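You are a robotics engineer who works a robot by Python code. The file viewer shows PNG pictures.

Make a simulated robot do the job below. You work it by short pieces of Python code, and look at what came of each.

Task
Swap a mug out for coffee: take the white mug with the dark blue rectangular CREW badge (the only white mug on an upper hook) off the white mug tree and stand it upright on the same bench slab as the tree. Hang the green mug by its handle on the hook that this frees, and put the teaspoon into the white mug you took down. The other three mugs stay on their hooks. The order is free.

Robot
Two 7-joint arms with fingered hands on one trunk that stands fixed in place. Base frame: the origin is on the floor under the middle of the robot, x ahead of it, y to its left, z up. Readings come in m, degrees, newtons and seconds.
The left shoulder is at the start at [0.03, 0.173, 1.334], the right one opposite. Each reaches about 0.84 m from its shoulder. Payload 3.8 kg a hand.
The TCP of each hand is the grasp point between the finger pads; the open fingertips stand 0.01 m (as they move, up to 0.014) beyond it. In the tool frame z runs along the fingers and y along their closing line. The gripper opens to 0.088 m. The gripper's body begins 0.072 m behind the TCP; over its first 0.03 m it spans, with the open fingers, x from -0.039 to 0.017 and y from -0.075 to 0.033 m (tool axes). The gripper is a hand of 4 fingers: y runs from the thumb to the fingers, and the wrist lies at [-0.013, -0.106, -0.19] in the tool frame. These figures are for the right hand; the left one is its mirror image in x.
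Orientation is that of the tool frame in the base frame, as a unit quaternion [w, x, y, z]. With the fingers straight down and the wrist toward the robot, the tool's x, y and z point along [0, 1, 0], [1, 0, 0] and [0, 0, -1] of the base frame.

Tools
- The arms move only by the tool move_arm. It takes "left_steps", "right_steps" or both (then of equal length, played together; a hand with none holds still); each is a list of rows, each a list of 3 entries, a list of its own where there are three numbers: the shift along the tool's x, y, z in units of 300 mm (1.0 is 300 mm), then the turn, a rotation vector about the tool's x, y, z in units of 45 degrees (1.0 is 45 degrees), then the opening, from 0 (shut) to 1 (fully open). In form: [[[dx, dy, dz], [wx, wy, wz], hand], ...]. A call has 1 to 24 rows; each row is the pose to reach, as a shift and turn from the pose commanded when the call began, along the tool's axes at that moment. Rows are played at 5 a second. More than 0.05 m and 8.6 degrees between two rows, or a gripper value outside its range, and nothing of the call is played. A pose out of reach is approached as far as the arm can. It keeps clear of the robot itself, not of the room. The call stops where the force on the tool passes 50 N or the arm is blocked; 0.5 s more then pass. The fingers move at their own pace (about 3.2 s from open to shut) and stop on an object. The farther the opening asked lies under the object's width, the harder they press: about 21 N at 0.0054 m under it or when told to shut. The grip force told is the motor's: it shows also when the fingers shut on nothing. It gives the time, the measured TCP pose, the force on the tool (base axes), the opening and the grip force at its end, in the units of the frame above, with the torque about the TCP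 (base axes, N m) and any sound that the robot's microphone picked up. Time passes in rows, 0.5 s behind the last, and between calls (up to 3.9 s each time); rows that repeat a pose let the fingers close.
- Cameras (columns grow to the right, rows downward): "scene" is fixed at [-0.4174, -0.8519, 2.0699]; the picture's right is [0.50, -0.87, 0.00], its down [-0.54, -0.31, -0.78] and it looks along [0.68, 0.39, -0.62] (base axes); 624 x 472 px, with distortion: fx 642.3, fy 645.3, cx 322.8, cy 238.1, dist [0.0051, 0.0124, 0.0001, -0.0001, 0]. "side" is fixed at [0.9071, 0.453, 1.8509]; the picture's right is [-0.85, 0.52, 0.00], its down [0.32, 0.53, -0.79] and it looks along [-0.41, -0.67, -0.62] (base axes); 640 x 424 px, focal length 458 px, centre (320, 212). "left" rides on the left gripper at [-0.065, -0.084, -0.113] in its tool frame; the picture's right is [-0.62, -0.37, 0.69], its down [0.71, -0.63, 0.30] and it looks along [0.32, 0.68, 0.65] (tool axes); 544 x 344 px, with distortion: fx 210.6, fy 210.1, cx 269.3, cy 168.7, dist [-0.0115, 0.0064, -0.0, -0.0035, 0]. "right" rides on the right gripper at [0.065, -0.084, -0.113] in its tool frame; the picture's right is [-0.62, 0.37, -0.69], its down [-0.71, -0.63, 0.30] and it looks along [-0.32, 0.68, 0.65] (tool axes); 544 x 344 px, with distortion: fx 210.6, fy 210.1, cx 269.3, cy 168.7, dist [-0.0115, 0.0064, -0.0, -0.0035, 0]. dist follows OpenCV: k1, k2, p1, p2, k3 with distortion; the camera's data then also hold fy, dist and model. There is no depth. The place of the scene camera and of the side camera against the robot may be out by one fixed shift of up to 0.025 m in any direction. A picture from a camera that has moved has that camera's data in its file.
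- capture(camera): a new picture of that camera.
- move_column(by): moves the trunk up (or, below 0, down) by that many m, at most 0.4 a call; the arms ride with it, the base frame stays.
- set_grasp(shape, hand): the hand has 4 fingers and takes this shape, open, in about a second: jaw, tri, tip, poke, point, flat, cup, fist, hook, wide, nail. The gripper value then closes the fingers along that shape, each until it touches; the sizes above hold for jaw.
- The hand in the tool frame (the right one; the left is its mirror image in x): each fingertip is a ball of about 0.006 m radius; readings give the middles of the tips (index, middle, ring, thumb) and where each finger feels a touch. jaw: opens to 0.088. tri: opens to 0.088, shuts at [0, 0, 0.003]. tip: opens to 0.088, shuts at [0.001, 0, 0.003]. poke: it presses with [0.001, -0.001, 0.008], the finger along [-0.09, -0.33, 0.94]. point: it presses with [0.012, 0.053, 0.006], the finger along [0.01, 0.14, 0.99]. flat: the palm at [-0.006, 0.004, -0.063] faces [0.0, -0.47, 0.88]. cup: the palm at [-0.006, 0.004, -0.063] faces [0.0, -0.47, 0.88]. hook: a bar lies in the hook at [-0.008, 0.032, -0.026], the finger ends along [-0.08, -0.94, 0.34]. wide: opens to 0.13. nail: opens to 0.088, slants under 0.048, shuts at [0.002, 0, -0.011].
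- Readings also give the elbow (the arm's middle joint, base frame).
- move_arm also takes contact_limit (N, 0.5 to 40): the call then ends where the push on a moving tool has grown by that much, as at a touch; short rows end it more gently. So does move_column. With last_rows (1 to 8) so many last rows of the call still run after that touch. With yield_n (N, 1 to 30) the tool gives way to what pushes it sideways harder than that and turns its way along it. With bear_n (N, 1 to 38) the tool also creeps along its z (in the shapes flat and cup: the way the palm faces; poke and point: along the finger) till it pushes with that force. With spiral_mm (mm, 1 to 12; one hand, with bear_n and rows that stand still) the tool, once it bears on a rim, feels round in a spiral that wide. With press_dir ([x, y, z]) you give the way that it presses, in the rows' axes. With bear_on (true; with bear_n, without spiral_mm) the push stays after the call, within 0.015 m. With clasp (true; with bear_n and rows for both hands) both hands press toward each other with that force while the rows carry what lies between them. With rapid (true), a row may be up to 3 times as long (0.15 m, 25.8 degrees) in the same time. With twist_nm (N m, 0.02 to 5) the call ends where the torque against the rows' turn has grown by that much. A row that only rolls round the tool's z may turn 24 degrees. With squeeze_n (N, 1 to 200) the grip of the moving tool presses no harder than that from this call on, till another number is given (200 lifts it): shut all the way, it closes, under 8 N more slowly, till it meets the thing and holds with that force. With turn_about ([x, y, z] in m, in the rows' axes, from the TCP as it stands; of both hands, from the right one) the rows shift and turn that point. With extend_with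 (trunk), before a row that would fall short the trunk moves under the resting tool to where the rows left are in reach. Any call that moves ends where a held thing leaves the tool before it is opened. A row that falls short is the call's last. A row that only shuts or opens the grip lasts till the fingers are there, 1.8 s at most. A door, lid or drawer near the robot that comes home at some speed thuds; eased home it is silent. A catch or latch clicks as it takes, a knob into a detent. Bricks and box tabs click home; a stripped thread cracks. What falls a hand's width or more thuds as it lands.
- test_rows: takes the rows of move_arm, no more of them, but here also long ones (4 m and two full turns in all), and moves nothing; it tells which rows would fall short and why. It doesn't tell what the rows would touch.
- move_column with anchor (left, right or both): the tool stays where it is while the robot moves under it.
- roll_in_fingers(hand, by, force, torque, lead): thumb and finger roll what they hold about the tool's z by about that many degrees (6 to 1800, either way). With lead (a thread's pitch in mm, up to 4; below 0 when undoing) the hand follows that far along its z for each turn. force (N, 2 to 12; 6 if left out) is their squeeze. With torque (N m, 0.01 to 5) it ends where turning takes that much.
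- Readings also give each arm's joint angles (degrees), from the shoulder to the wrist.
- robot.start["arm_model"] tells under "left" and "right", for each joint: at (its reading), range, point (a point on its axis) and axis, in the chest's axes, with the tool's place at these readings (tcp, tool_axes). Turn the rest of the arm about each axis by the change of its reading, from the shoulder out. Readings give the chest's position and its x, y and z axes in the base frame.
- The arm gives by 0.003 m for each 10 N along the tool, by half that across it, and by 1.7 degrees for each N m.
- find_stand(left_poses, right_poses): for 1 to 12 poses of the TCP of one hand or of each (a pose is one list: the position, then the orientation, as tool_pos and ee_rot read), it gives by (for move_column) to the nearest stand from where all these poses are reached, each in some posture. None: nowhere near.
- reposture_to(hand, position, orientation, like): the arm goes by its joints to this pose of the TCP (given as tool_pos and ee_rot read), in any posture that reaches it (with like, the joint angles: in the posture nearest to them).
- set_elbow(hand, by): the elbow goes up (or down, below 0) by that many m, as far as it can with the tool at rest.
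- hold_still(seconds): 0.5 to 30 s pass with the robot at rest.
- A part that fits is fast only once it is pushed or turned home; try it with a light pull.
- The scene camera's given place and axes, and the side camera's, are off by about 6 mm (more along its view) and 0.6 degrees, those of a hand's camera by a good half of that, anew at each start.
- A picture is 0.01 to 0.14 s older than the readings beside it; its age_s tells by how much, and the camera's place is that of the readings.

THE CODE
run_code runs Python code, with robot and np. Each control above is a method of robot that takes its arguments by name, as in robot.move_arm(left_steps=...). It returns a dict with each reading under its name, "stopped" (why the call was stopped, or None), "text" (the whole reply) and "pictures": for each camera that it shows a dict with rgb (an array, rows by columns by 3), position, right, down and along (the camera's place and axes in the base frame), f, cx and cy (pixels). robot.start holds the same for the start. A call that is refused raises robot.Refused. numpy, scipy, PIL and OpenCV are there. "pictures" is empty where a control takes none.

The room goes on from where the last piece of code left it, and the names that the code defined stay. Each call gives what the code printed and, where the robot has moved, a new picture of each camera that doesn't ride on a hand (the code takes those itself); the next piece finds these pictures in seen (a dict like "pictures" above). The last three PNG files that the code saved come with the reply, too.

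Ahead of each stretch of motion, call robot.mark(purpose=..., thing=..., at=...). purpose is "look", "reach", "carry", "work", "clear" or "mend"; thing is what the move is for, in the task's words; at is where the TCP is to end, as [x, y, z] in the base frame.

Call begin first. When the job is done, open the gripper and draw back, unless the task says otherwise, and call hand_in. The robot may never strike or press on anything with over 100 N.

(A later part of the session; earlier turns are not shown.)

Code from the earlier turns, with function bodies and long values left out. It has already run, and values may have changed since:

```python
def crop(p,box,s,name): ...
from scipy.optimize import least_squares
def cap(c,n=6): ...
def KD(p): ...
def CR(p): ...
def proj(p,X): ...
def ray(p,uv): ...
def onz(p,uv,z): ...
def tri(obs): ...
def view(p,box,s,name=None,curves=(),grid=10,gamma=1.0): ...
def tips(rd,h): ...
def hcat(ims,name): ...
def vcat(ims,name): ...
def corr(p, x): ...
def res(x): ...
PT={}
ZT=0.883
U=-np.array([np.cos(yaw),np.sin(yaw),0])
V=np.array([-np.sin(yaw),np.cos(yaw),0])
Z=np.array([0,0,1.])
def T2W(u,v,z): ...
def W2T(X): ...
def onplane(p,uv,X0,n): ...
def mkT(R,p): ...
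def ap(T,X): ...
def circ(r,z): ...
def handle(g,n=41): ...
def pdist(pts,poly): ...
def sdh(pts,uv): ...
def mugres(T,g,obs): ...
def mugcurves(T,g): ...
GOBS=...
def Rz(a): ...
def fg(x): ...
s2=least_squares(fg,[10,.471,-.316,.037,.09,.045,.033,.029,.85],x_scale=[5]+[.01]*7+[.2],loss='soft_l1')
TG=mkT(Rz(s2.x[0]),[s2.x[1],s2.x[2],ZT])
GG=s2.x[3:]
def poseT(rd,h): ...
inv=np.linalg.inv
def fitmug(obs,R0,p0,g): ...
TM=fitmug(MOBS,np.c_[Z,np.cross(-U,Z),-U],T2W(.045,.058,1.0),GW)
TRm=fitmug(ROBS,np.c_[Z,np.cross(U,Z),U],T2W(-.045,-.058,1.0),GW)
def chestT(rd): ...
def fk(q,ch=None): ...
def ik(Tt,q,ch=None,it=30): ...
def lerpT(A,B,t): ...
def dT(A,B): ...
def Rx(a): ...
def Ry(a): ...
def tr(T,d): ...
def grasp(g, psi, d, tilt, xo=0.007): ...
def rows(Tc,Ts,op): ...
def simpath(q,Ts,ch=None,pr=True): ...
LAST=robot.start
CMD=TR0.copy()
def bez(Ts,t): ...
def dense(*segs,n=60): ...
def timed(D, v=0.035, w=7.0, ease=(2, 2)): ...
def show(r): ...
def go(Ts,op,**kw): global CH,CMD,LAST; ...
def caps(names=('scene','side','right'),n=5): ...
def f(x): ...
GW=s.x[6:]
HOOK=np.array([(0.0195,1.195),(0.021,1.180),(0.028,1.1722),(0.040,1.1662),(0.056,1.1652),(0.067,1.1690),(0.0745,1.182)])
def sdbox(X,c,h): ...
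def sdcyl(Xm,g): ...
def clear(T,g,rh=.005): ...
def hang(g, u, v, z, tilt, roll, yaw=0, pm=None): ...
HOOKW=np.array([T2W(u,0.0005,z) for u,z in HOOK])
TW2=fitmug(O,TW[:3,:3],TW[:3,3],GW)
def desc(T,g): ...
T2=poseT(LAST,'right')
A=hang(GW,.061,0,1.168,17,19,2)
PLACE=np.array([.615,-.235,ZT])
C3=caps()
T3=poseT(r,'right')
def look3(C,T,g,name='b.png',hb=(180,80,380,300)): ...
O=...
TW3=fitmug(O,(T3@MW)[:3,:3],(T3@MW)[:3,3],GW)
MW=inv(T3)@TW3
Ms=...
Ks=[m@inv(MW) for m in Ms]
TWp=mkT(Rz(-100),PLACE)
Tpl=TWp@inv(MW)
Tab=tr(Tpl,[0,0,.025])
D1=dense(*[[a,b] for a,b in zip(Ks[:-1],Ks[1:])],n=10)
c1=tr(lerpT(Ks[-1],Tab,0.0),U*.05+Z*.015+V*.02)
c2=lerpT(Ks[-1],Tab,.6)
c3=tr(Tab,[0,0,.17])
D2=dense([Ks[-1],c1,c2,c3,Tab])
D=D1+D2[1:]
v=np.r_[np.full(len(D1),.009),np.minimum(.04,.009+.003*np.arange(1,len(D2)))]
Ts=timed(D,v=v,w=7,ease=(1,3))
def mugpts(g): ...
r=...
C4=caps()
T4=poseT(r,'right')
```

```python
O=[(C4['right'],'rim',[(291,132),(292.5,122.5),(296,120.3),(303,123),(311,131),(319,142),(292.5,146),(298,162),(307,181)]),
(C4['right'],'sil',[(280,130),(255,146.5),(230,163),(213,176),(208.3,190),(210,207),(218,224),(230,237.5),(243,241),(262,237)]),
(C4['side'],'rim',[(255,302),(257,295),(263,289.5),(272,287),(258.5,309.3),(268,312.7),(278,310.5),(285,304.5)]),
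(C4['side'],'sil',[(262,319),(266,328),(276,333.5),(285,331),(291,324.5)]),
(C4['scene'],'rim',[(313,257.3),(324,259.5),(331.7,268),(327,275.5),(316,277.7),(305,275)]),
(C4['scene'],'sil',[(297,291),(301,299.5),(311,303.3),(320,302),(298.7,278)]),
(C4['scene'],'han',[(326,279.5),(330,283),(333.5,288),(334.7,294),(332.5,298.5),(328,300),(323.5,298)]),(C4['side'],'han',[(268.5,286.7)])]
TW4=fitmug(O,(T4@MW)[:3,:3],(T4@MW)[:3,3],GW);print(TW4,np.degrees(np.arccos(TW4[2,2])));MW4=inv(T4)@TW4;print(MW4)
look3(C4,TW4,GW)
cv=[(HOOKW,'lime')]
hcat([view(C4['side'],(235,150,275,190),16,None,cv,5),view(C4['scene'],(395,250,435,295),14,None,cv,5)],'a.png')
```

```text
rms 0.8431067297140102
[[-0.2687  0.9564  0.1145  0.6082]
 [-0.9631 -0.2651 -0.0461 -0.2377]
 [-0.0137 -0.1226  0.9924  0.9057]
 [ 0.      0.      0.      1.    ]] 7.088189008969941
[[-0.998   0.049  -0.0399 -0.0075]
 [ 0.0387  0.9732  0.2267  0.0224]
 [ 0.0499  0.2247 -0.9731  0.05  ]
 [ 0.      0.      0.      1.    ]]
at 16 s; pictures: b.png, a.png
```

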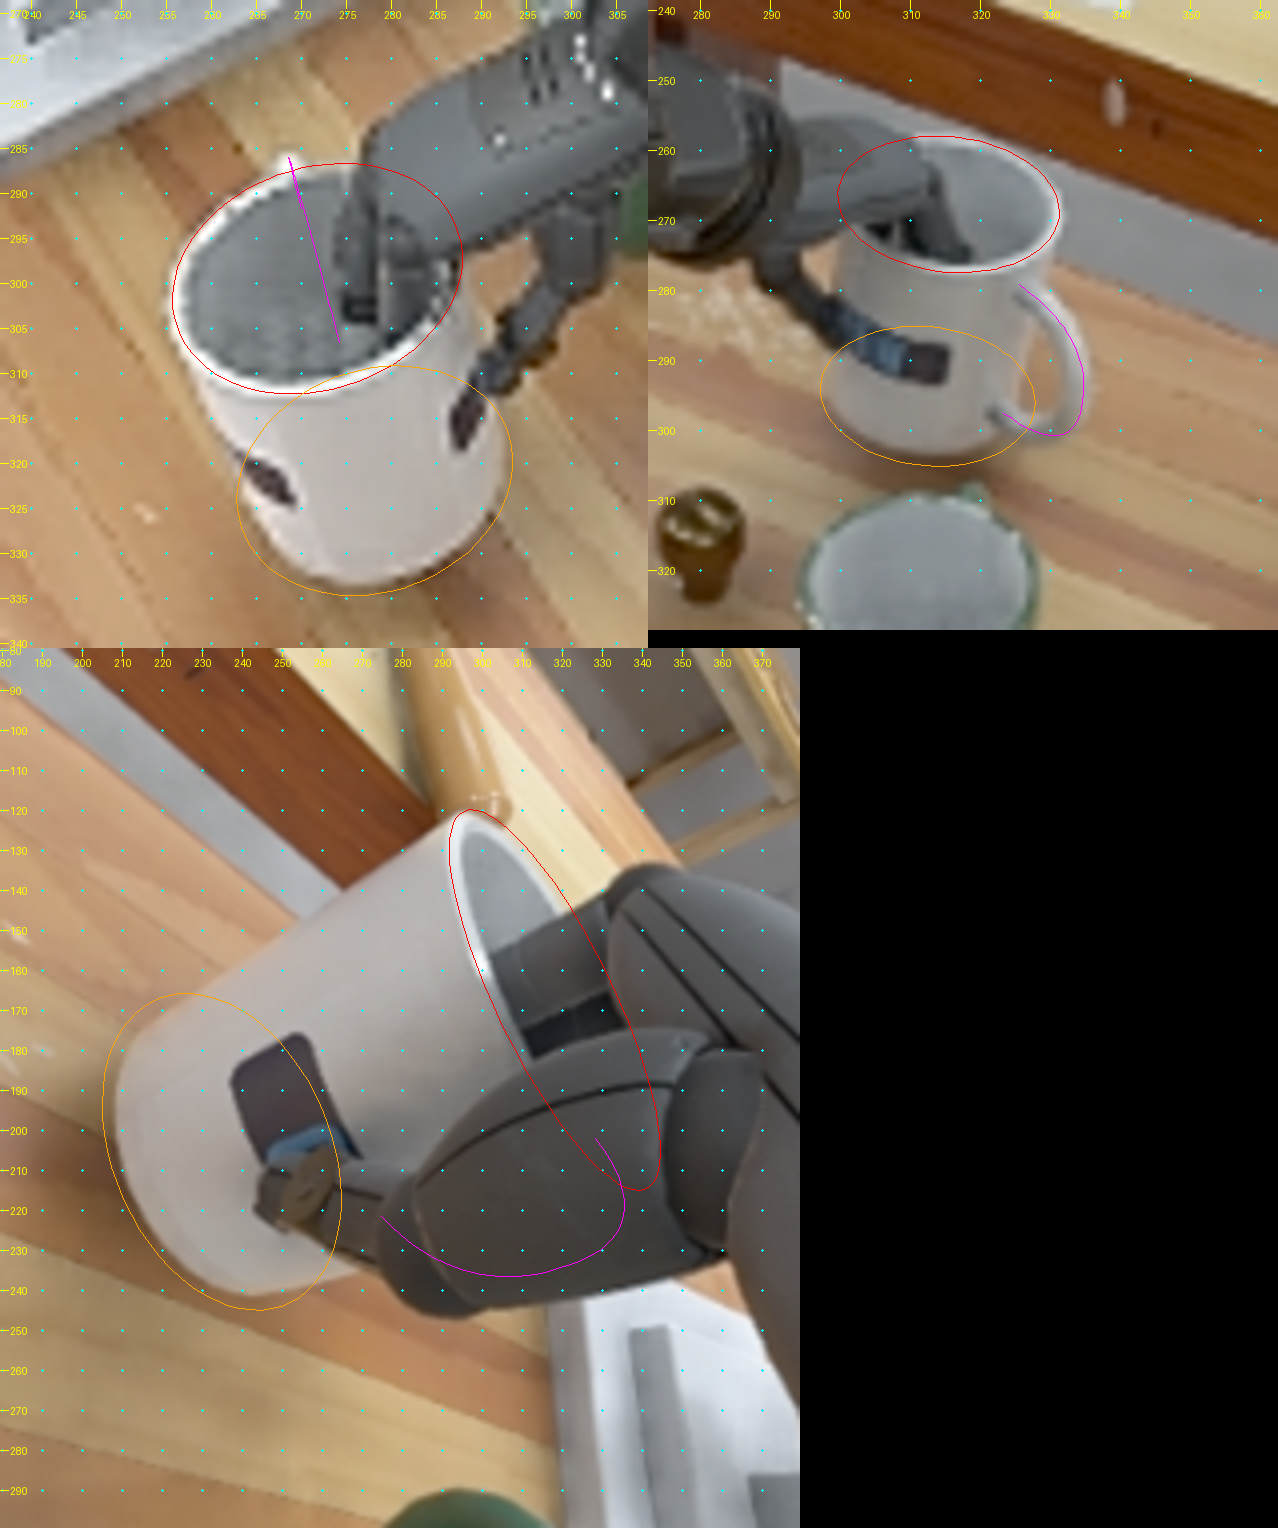

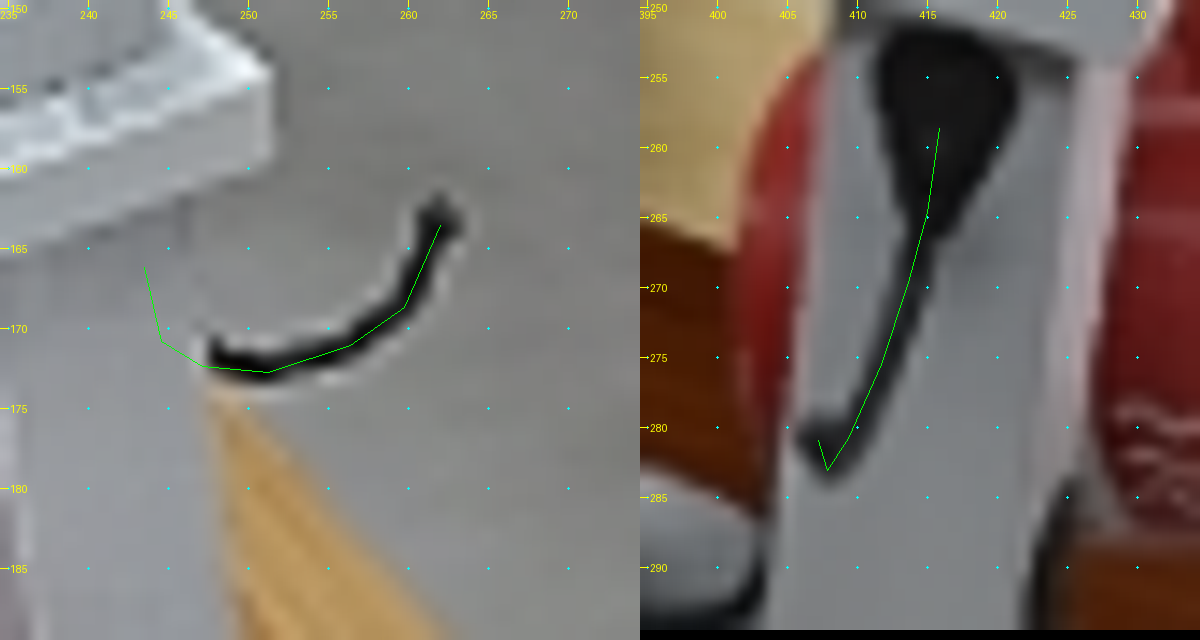

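```python
hh=np.degrees(np.arctan2(TW4[1,0],TW4[0,0]))
TWp=mkT(Rz(hh),[.612,-.238,ZT]);Tpl=TWp@inv(MW4)
Ts=timed(dense([CMD,tr(Tpl,[0,0,.008])],[tr(Tpl,[0,0,.008]),tr(Tpl,[0,0,-.006])],n=20),v=.004,w=2.5,ease=(1,1));print(len(Ts))
r=go(Ts,0,contact_limit=3.5)
C5=caps();T5=poseT(r,'right');print(T5@MW4);look3(C5,T5@MW4,GW)
```

```text
10
err to aim [-0.0007  0.0005  0.0067] 0.05 stopped stopped in row 10 (right hand): the force on the tool changed by as much as was asked; the commanded pose now lies on the row's line, as far along as the tool got
time_s: 18.2
right_tool_pos: [0.5827, -0.2183, 0.927]
right_ee_rot: [0.104, 0.804, 0.583, 0.051]
right_force: [1.2, -0.3, -1.9]
right_torque: [-0.01, 0.07, 0.02]
right_grip_width: 0.0011
right_grip_force: 20.9
right_shape: jaw
right_fingertips: [[0.0033, 0.0063, 0.0035], [-0.0104, 0.0036, 0.0018], [-0.0252, 0.0069, 0.0007], [-0.0012, -0.0073, 0.0023]]
right_touch: [[0.0039, 0.0027, 0.0019], [-0.01, 0.0001, 0.0016], [-0.0259, 0.0038, -0.0006], [-0.0009, -0.004, 0.0029]]
right_joint angles: [8.1, 74.4, -5.1, 93.0, 24.6, -45.8, -25.8]
right_elbow: [0.3443, -0.2394, 1.3699]
right joints allow a turn about the tool's z of: [120.0, -60.0]
trunk travel left (down, up): [-0.341, 0.249]
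chest position: [0.0009, -0.0003, 1.3336]
stopped in row 10 (right hand): the force on the tool changed by as much as was asked; the commanded pose now lies on the row's line, as far along as the tool got
[[-0.2681  0.9634 -0.0002  0.6113]
 [-0.9634 -0.2681 -0.0006 -0.2375]
 [-0.0006  0.0001  1.      0.8837]
 [ 0.      0.      0.      1.    ]]
at 18 s; pictures: scene, side, b.png
```

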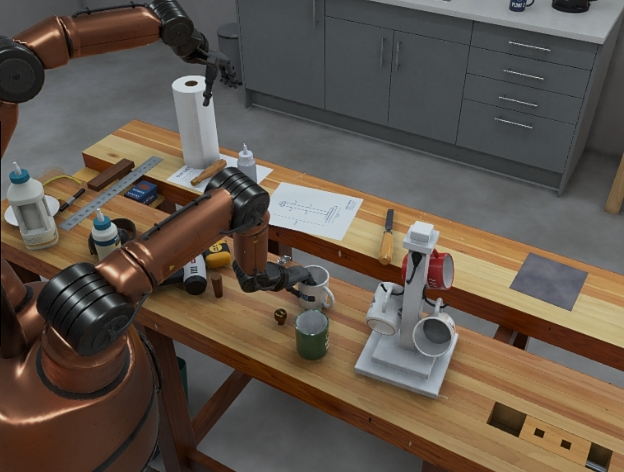

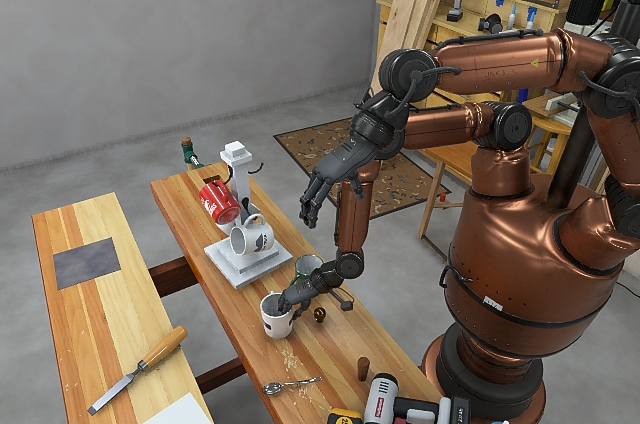

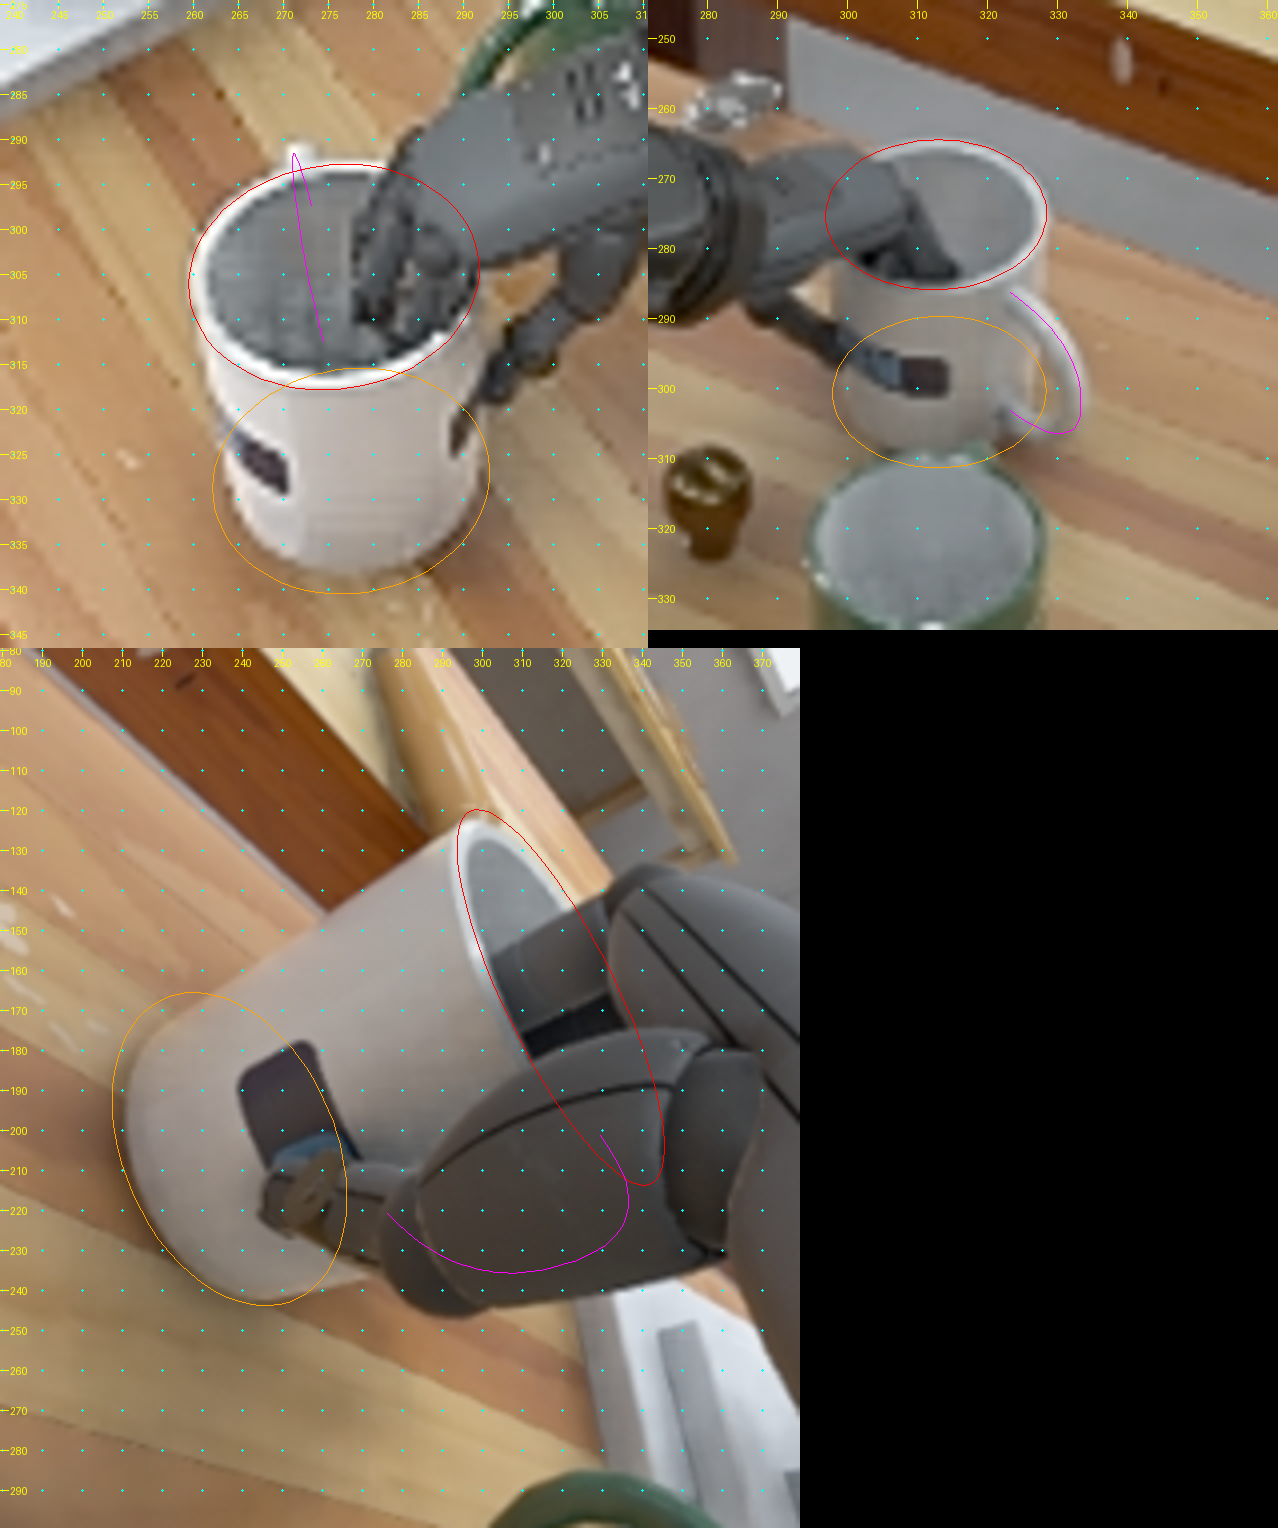

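```python
TWs=mkT(Rz(hh),[.6113,-.2375,ZT])
GR=np.array([.042,.095,.048,.034,.03,.85])
def envd(X,green=True,white=True):
    X=np.atleast_2d(X)
    d={'post':np.minimum(sdbox(X,[0,0,1.09],[.0185,.0185,.173]),sdbox(X,[0,0,1.2335],[.03,.03,.0085])),
       'base':np.minimum(sdbox(X,[0,0,.891],[.097,.097,.008]),sdbox(X,[0,0,.908],[.067,.067,.01])),
       'hook':pdist(X,HOOKW)-.003,'hookL':pdist(X,np.array([T2W(0,u,z-.1025) for u,z in HOOK]))-.003,
       'mount':np.minimum(sdcyl(ap(inv(TM),X),GR),pdist(X,ap(TM,handle(GR,13)))-.005),'lowR':sdcyl(ap(inv(TRm),X),GR),
       'knob':np.linalg.norm(X-PT['knob'],axis=1)-.017,'bench':np.hypot(np.maximum(X[:,2]-ZT,0),np.maximum(.375-X[:,0],0)),
       'dowel':pdist(X,np.array([[.508,-.0095,ZT],[.508,-.0095,ZT+.05]]))-.013}
    if green:d['green']=np.minimum(sdcyl(ap(inv(TG),X),GG),pdist(X,ap(TG,handle(GG,13)))-.005)
    if white:d['white']=np.minimum(sdcyl(ap(inv(TWs),X),GW),pdist(X,ap(TWs,handle(GW,13)))-.005)
    return d
def armclear(q,ch=None,**kw):
    T,p,a=fk(q,ch)
    parts={'fore':(np.linspace(p[4],p[5],8),.042),'wrist':(p[5:6],.058),'flange':(np.linspace(p[5],p[6]+a[6]*.01,4),.04),'cam':(ap(T,[[.07,-.094,-.123]]),.028),'palm':(ap(T,np.linspace([-.01,-.05,-.115],[-.01,.015,-.07],4)),.03)}
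    o=[]
    for n,(X,rr) in parts.items():
        d=envd(X,**kw);k=min(d,key=lambda k:d[k].min());o.append('%s-%s %.3f'%(n,k,d[k].min()-rr))
    return o
for psi in (-120,-130,-140):
  for tau in (24,):
    G=grasp(GG,psi,.046,13,.008);Tg=TG@G;print('PSI',psi,tau)
    H1=hang(GG,.105,0,1.196,tau,28)@G;H2=hang(GG,.055,-.004,1.158,tau,4)@G;H3=tr(H2,(H2@inv(G))[:3,2]*.075)
    L=[tr(Tg,Z*.08),Tg,tr(Tg,Z*.12+U*.03),H1,H2,H3]
    Q=simpath(LAST['right_joint angles'],L)
    for q in Q: print('   ',armclear(q,green=False))
    print(robot.test_rows(right_steps=rows(CMD,L,.3))['text'].split('\n')[0])
```

```text
PSI -120 24
[  38.   59.   -7.   76. -139.  -63.   37.] 0.0 tcp [ 0.455 -0.348  1.008] elb [ 0.26 -0.39  1.4 ] wr [ 0.426 -0.492  1.169]
[  41.   72.   -7.   64. -139.  -63.   35.] 0.0 tcp [ 0.455 -0.348  0.928] elb [ 0.27 -0.39  1.32] wr [ 0.426 -0.492  1.089]
[  38.   50.   -8.   86. -140.  -63.   35.] 0.0 tcp [ 0.425 -0.352  1.048] elb [ 0.24 -0.4   1.44] wr [ 0.396 -0.496  1.209]
[ 37.  37.  -5. 131.   4. -79. -86.] 0.0 tcp [ 0.402 -0.511  1.146] elb [ 0.21 -0.38  1.51] wr [ 0.27  -0.353  1.216]
[ 40.  59.   1. 110.  -1. -95. -71.] 0.0 tcp [ 0.478 -0.506  1.089] elb [ 0.26 -0.4   1.39] wr [ 0.326 -0.35   1.107]
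[  35.   57.    5.  121.    5. -104.  -76.] 0.0 tcp [ 0.472 -0.437  1.119] elb [ 0.27 -0.38  1.42] wr [ 0.32  -0.282  1.137]
    ['fore-hook 0.032', 'wrist-hook 0.016', 'flange-hook 0.034', 'cam-hook 0.148', 'palm-mount 0.075']
    ['fore-mount 0.067', 'wrist-mount 0.051', 'flange-mount 0.034', 'cam-bench 0.117', 'palm-mount 0.044']
    ['fore-hook 0.061', 'wrist-hook 0.045', 'flange-hook 0.062', 'cam-hook 0.159', 'palm-hook 0.100']
    ['fore-hook 0.241', 'wrist-hook 0.225', 'flange-hook 0.164', 'cam-mount 0.219', 'palm-hook 0.085']
    ['fore-mount 0.183', 'wrist-mount 0.167', 'flange-mount 0.119', 'cam-mount 0.112', 'palm-mount 0.058']
    ['fore-bench 0.218', 'wrist-bench 0.202', 'flange-mount 0.167', 'cam-bench 0.143', 'palm-hookL 0.109']
every row is in reach
PSI -130 24
[  40.   55.   -6.   85. -132.  -55.   35.] 0.0 tcp [ 0.449 -0.345  1.008] elb [ 0.25 -0.4   1.42] wr [ 0.396 -0.481  1.169]
[  43.   68.   -5.   74. -131.  -54.   32.] 0.0 tcp [ 0.449 -0.345  0.928] elb [ 0.26 -0.4   1.34] wr [ 0.396 -0.481  1.089]
[  41.   47.   -6.   94. -132.  -55.   34.] 0.0 tcp [ 0.419 -0.349  1.048] elb [ 0.22 -0.4   1.46] wr [ 0.366 -0.485  1.209]
[ 40.  43.  -1. 129.   5. -91. -82.] 0.0 tcp [ 0.404 -0.509  1.14 ] elb [ 0.22 -0.4   1.48] wr [ 0.272 -0.342  1.186]
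[  42.   65.    5.  105.    0. -103.  -69.] 0.0 tcp [ 0.482 -0.503  1.084] elb [ 0.26 -0.4   1.36] wr [ 0.341 -0.338  1.081]
[  37.   63.    9.  116.    5. -112.  -73.] 0.0 tcp [ 0.476 -0.435  1.115] elb [ 0.27 -0.38  1.38] wr [ 0.335 -0.269  1.112]
    ['fore-hook 0.063', 'wrist-hook 0.047', 'flange-hook 0.065', 'cam-mount 0.172', 'palm-mount 0.086']
    ['fore-hook 0.092', 'wrist-mount 0.076', 'flange-mount 0.055', 'cam-bench 0.122', 'palm-mount 0.059']
    ['fore-hook 0.092', 'wrist-hook 0.076', 'flange-hook 0.090', 'cam-hook 0.187', 'palm-hook 0.117']
    ['fore-hook 0.243', 'wrist-hook 0.228', 'flange-hook 0.167', 'cam-bench 0.191', 'palm-hook 0.087']
    ['fore-bench 0.159', 'wrist-bench 0.143', 'flange-mount 0.106', 'cam-mount 0.092', 'palm-mount 0.054']
    ['fore-bench 0.190', 'wrist-bench 0.174', 'flange-mount 0.156', 'cam-bench 0.128', 'palm-hookL 0.106']
every row is in reach
PSI -140 24
[  42.   52.   -3.   94. -122.  -46.   31.] 0.0 tcp [ 0.445 -0.34   1.008] elb [ 0.23 -0.41  1.43] wr [ 0.368 -0.466  1.169]
[  45.   65.   -3.   84. -121.  -45.   27.] 0.0 tcp [ 0.445 -0.34   0.928] elb [ 0.25 -0.41  1.36] wr [ 0.368 -0.466  1.089]
[  43.   43.   -4.  102. -123.  -47.   30.] 0.0 tcp [ 0.415 -0.344  1.048] elb [ 0.21 -0.41  1.47] wr [ 0.339 -0.469  1.209]
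[  42.   49.    2.  126.    6. -102.  -77.] 0.0 tcp [ 0.408 -0.507  1.135] elb [ 0.23 -0.4   1.44] wr [ 0.281 -0.332  1.157]
[  43.   70.    8.   99.    2. -109.  -65.] 0.0 tcp [ 0.487 -0.501  1.081] elb [ 0.27 -0.4   1.33] wr [ 0.36  -0.326  1.059]
[  35.   67.    9.  110.   10. -115.  -65.] 0.0204 tcp [ 0.481 -0.433  1.111] elb [ 0.29 -0.37  1.36] wr [ 0.354 -0.258  1.089]
    ['fore-hook 0.095', 'wrist-hook 0.079', 'flange-hook 0.097', 'cam-mount 0.191', 'palm-mount 0.094']
    ['fore-mount 0.116', 'wrist-mount 0.100', 'flange-mount 0.074', 'cam-bench 0.127', 'palm-mount 0.070']
    ['fore-hook 0.122', 'wrist-hook 0.106', 'flange-hook 0.116', 'cam-hook 0.214', 'palm-mount 0.131']
    ['fore-hook 0.237', 'wrist-hook 0.229', 'flange-hook 0.168', 'cam-bench 0.165', 'palm-hook 0.088']
    ['fore-bench 0.135', 'wrist-bench 0.119', 'flange-mount 0.092', 'cam-mount 0.073', 'palm-mount 0.049']
    ['fore-bench 0.165', 'wrist-bench 0.149', 'flange-mount 0.143', 'cam-knob 0.114', 'palm-hookL 0.096']
every row is in reach
at 18 s; pictures: scene, side
```

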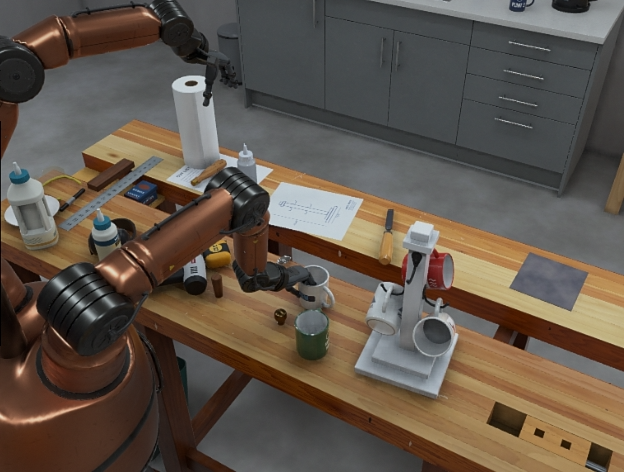

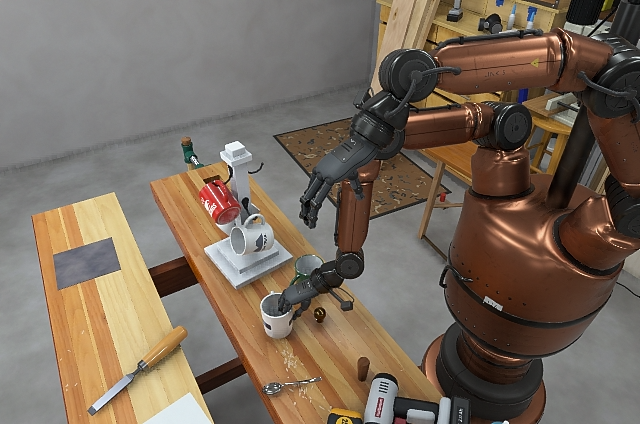

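```python
view(C5['right'],(200,240,460,344),5,'a.png',mugcurves(TG,GG),10,gamma=.7)
GGg=grasp(GG,-128,.046,12,.008);TgG=TG@GGg
up=tr(CMD,Z*.035+CMD[:3,1]*.0)
pg=tr(TgG,Z*.05)
c1=tr(up,Z*.075);c2=tr(pg,Z*.065+U*.012)
D=dense([CMD,up],[up,c1,lerpT(c1,c2,.5),c2,pg],[pg,TgG],n=30)
v=np.r_[np.full(30,.018),np.full(29,.03),np.full(29,.016)]
Ts=timed(D,v=v,w=7,ease=(1,2));print(len(Ts))
FT=np.array([[0.005,0.0215,0.0027],[-0.0089,0.0211,0.0028],[-0.0226,0.0212,0.0004],[0,-0.021,0.0016],[.0055,.03,-.005],[.0065,.037,-.025],[-.023,.0315,-.01],[-.025,.0355,-.031],[0,-.027,-.015],[.002,-.032,-.045],[.007,.032,-.045],[-.0265,.027,-.05]])
def walld(M,g,X):
    Xm=ap(inv(M),X);return np.hypot(np.hypot(Xm[:,0],Xm[:,1])-(g[0]-.002),np.maximum(Xm[:,2]-g[1],0))-.002
Q=simpath(LAST['right_joint angles'],Ts,pr=False)
for T,q in zip(Ts,Q): print(T[:3,3].round(3),q.round(),(walld(TWs,GW,ap(T,FT)).min()-.007).round(3),(walld(TG,GG,ap(T,FT)).min()-.007).round(3),armclear(q)[1:4])
print(robot.test_rows(right_steps=rows(CMD,Ts,.33))['text'])
```

```text
20
[ 0.583 -0.218  0.936] [  8.  73.  -5.  94.  25. -46. -26.] 0.008 0.088 ['wrist-green 0.101', 'flange-green 0.068', 'cam-dowel 0.101']
[ 0.583 -0.218  0.954] [  7.  70.  -5.  97.  26. -45. -27.] 0.008 0.089 ['wrist-green 0.116', 'flange-green 0.080', 'cam-dowel 0.114']
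[ 0.582 -0.219  0.971] [  6.  67.  -5.  99.  27. -45. -27.] 0.008 0.088 ['wrist-green 0.130', 'flange-green 0.093', 'cam-dowel 0.128']
[ 0.574 -0.226  0.998] [  8.  61.  -5. 104.  20. -43. -27.] 0.021 0.08 ['wrist-green 0.146', 'flange-green 0.108', 'cam-white 0.155']
[ 0.562 -0.237  1.012] [ 12.  57.  -4. 108.   9. -40. -26.] 0.035 0.068 ['wrist-green 0.152', 'flange-green 0.114', 'cam-green 0.157']
[ 0.55  -0.247  1.02 ] [ 17.  54.  -2. 110.  -3. -37. -25.] 0.042 0.057 ['wrist-green 0.157', 'flange-green 0.118', 'cam-green 0.151']
[ 0.539 -0.258  1.026] [ 23.  51.   1. 111. -16. -33. -23.] 0.05 0.048 ['wrist-green 0.161', 'flange-green 0.122', 'cam-green 0.147']
[ 0.527 -0.268  1.029] [ 31.  50.   5. 111. -29. -29. -21.] 0.058 0.043 ['wrist-green 0.164', 'flange-green 0.126', 'cam-green 0.144']
[ 0.515 -0.279  1.031] [ 39.  49.  12. 110. -45. -23. -16.] 0.068 0.042 ['wrist-hook 0.158', 'flange-green 0.128', 'cam-green 0.143']
[ 0.504 -0.289  1.032] [ 51.  50.  23. 108. -66. -15.  -8.] 0.078 0.045 ['wrist-hook 0.137', 'flange-green 0.129', 'cam-green 0.144']
[ 0.493 -0.3    1.031] [  55.   51.   26.  105. -106.  -14.   24.] 0.088 0.05 ['wrist-hook 0.118', 'flange-mount 0.125', 'cam-green 0.147']
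[ 0.481 -0.31   1.029] [  50.   49.   16.  101. -118.  -25.   34.] 0.098 0.047 ['wrist-hook 0.099', 'flange-mount 0.115', 'cam-green 0.150']
[ 0.47  -0.321  1.025] [  47.   50.   10.   97. -126.  -34.   38.] 0.107 0.037 ['wrist-hook 0.082', 'flange-hook 0.100', 'cam-green 0.153']
[ 0.46  -0.331  1.018] [  46.   52.    6.   92. -133.  -41.   40.] 0.114 0.029 ['wrist-hook 0.065', 'flange-hook 0.083', 'cam-green 0.156']
[ 0.451 -0.341  1.003] [  45.   55.    4.   86. -139.  -48.   40.] 0.118 0.019 ['wrist-hook 0.051', 'flange-hook 0.069', 'cam-green 0.155']
[ 0.45  -0.346  0.976] [  45.   60.    3.   80. -142.  -51.   39.] 0.113 0.008 ['wrist-hook 0.049', 'flange-hook 0.067', 'cam-green 0.139']
[ 0.45  -0.346  0.96 ] [  46.   63.    3.   78. -142.  -51.   39.] 0.111 0.007 ['wrist-hook 0.056', 'flange-mount 0.060', 'cam-green 0.130']
[ 0.45  -0.346  0.944] [  46.   65.    3.   76. -142.  -51.   38.] 0.111 0.007 ['wrist-hook 0.063', 'flange-mount 0.054', 'cam-green 0.122']
[ 0.45  -0.346  0.933] [  46.   67.    2.   74. -142.  -51.   38.] 0.111 0.007 ['wrist-hook 0.069', 'flange-mount 0.051', 'cam-green 0.118']
[ 0.45  -0.346  0.928] [  46.   68.    2.   73. -142.  -51.   38.] 0.111 0.004 ['wrist-mount 0.072', 'flange-mount 0.050', 'cam-green 0.116']
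every row is in reach
right fingertips at the last pose, as now bent (base frame): [[0.45, -0.339, 0.926], [0.461, -0.346, 0.926], [0.474, -0.349, 0.929], [0.448, -0.352, 0.924]]
at 18 s; pictures: scene, side, a.png
```

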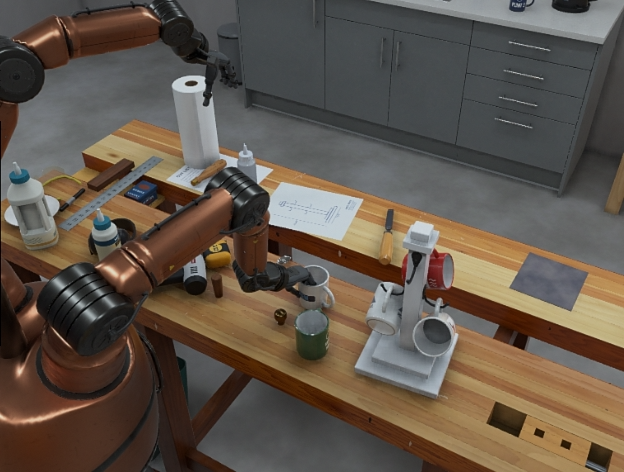

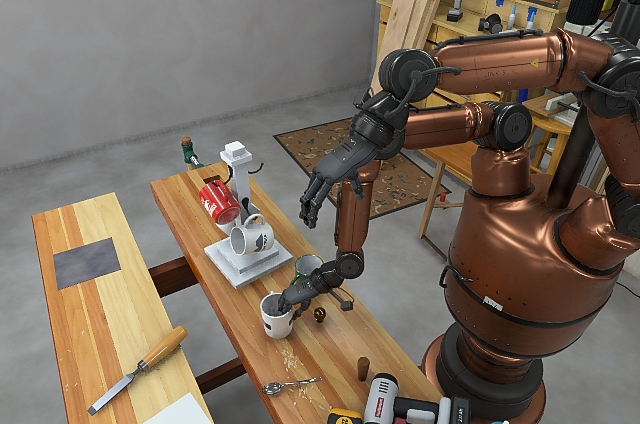

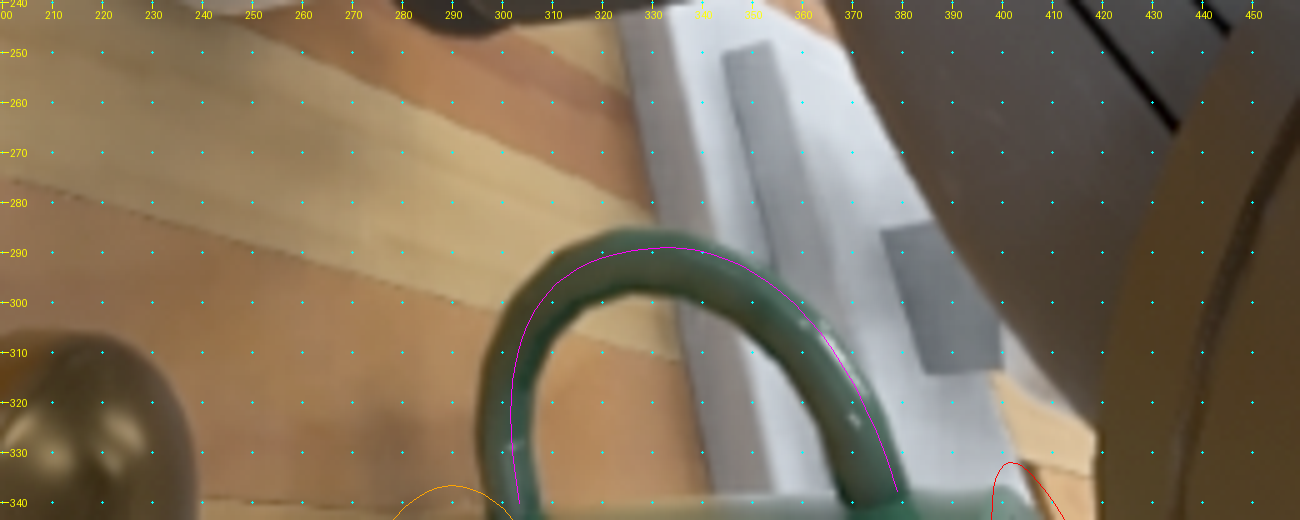

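```python
GOBS+=[(C5['right'],'han',[(302,340),(300.5,325),(303,309),(311,296),(326,291.5),(340,294),(353,301.5),(364,313),(371,327),(374.5,339)]),(C5['right'],'sil',[(330,340.3),(355,338.5),(390,337.3)])]
s2=least_squares(fg,s2.x,x_scale=[5]+[.01]*7+[.2],loss='soft_l1');TG=mkT(Rz(s2.x[0]),[s2.x[1],s2.x[2],ZT]);GG=s2.x[3:];print(s2.x,np.std(s2.fun))
GGg=grasp(GG,-128,.046,11,.008);TgG=TG@GGg
up=tr(CMD,Z*.064)
Ts=timed(dense([CMD,up]),v=.022,ease=(1,1))
robot.mark(purpose='clear',thing='white CREW mug',at=list(map(float,up[:3,3])))
r=go([CMD]+Ts,.31)
pg=tr(TgG,Z*.068)
c1=tr(lerpT(up,pg,.1),Z*.03);c2=tr(lerpT(up,pg,.9),Z*.03+U*.012)
Ts=timed(dense([CMD,c1,c2,pg]),v=.03,w=6.5,ease=(1,2))
robot.mark(purpose='reach',thing='green mug',at=list(map(float,TgG[:3,3])))
if not r['stopped'] and abs(r['right_force'][2])<2: r=go(Ts,.31)
C6=caps()
cv=mugcurves(TG,GG)+mugcurves(TWs,GW)+[([t],'red') for t in tips(r,'right')]
view(C6['right'],(0,0,544,344),2,'a.png',cv,20,gamma=.7)
```

```text
[13.4478  0.4707 -0.3163  0.0387  0.0922  0.0454  0.0315  0.0292  0.849 ] 0.5681646525832754
err to aim [-0.0003  0.0003 -0.0011] 0.11 stopped None
time_s: 20.4
right_tool_pos: [0.5824, -0.218, 0.9899]
right_ee_rot: [0.105, 0.804, 0.583, 0.051]
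right_force: [-0.6, 0.1, 0.9]
right_torque: [-0.02, 0.04, 0.02]
right_grip_width: 0.028
right_grip_force: 0.1
right_shape: jaw
right_fingertips: [[0.0046, 0.0191, 0.0032], [-0.0084, 0.0194, 0.003], [-0.0234, 0.02, 0.0001], [0.0006, -0.0199, 0.0025]]
right_joint angles: [4.7, 64.3, -5.7, 100.9, 28.3, -43.8, -27.7]
right_elbow: [0.3323, -0.2404, 1.4234]
right joints allow a turn about the tool's z of: [140.0, -160.0]
trunk travel left (down, up): [-0.341, 0.249]
chest position: [0.0009, -0.0002, 1.3336]
err to aim [ 0.0004  0.0006 -0.0009] 0.32 stopped None
time_s: 23.9
right_tool_pos: [0.4492, -0.3444, 0.9963]
right_ee_rot: [0.019, 0.212, 0.972, 0.096]
right_force: [-0.1, 0.9, 0.1]
right_torque: [-0.01, -0.01, -0.01]
right_grip_width: 0.028
right_grip_force: 0.0
right_shape: jaw
right_fingertips: [[0.0046, 0.0191, 0.0032], [-0.0084, 0.0194, 0.003], [-0.0234, 0.02, 0.0001], [0.0006, -0.0199, 0.0025]]
right_joint angles: [42.7, 56.4, -0.3, 83.4, -139.0, -51.6, 39.0]
right_elbow: [0.2426, -0.4078, 1.4062]
right joints allow a turn about the tool's z of: [40.0, -240.0]
trunk travel left (down, up): [-0.341, 0.249]
chest position: [0.001, -0.0004, 1.3337]
at 24 s; pictures: scene, side, a.png
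```

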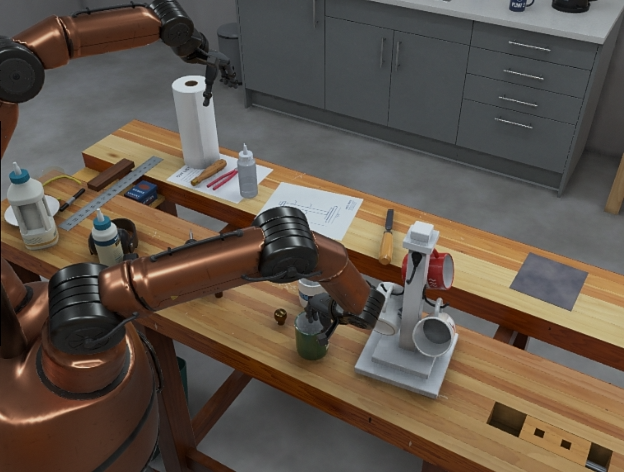

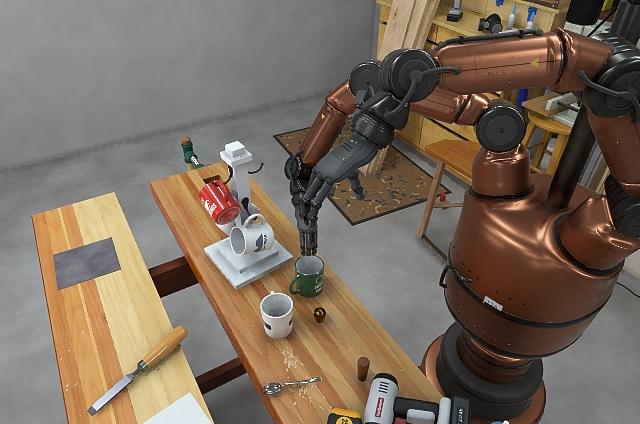

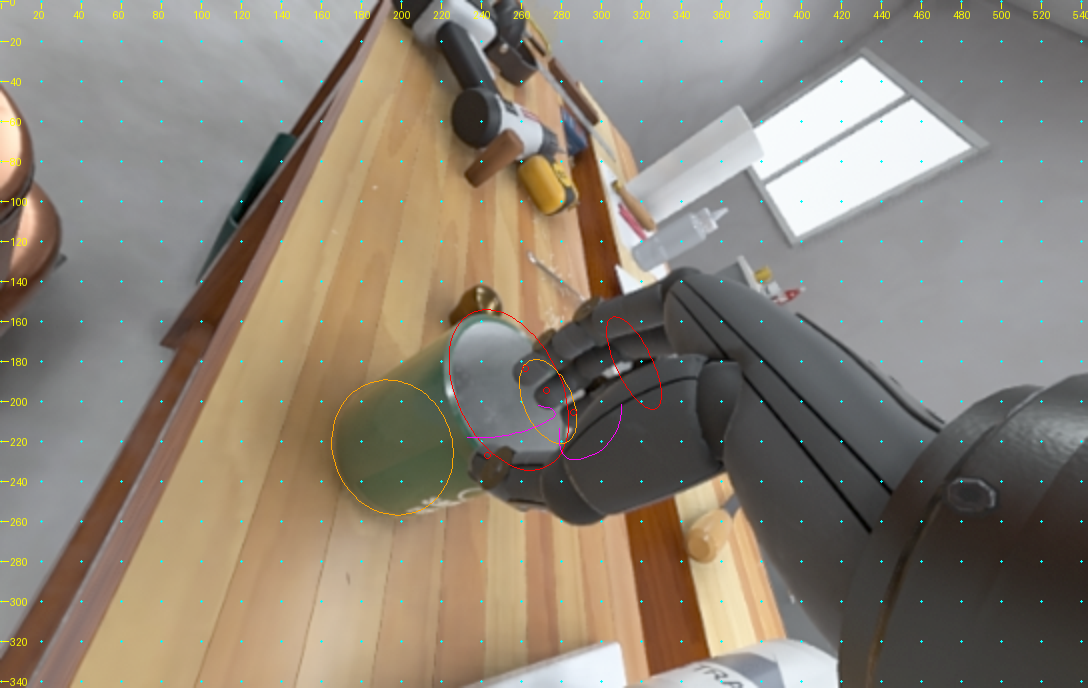

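```python
GG[1]=.091
GGg=grasp(GG,-128,.046,11,.008);TgG=TG@GGg;TgG=tr(TgG,Rz(s2.x[0]+52)@[.0018,0,0])
Ts=timed(dense([CMD,TgG]),v=.018,ease=(1,2))
r=go(Ts+[TgG],[.31]*(len(Ts)-2)+[.27,.22,0])
C7=caps();T7=poseT(r,'right');look3(C7,TG,GG)
```

```text
err to aim [ 0.0007 -0.0006 -0.0024] 0.36 stopped None
time_s: 27.0
right_tool_pos: [0.4503, -0.344, 0.9256]
right_ee_rot: [0.019, 0.213, 0.972, 0.096]
right_force: [0.4, 1.4, 0.1]
right_torque: [-0.02, 0.03, 0.04]
right_grip_width: 0.0025
right_grip_force: 21.6
right_shape: jaw
right_fingertips: [[0.0038, 0.0037, 0.0029], [-0.0074, 0.0005, 0.0005], [-0.0227, 0.0042, -0.0001], [0.0013, -0.0087, 0.0014]]
right_touch: [[0.0053, 0.0003, 0.0008], [-0.0077, -0.003, 0.0016], [-0.0252, 0.0004, -0.0014], [0.0006, -0.0057, 0.0025]]
right_joint angles: [44.8, 67.6, 0.3, 74.4, -139.1, -50.4, 36.4]
right_elbow: [0.2502, -0.4132, 1.3434]
right joints allow a turn about the tool's z of: [40.0, -240.0]
trunk travel left (down, up): [-0.341, 0.249]
chest position: [0.0007, -0.0004, 1.3339]
at 27 s; pictures: scene, side, b.png
```

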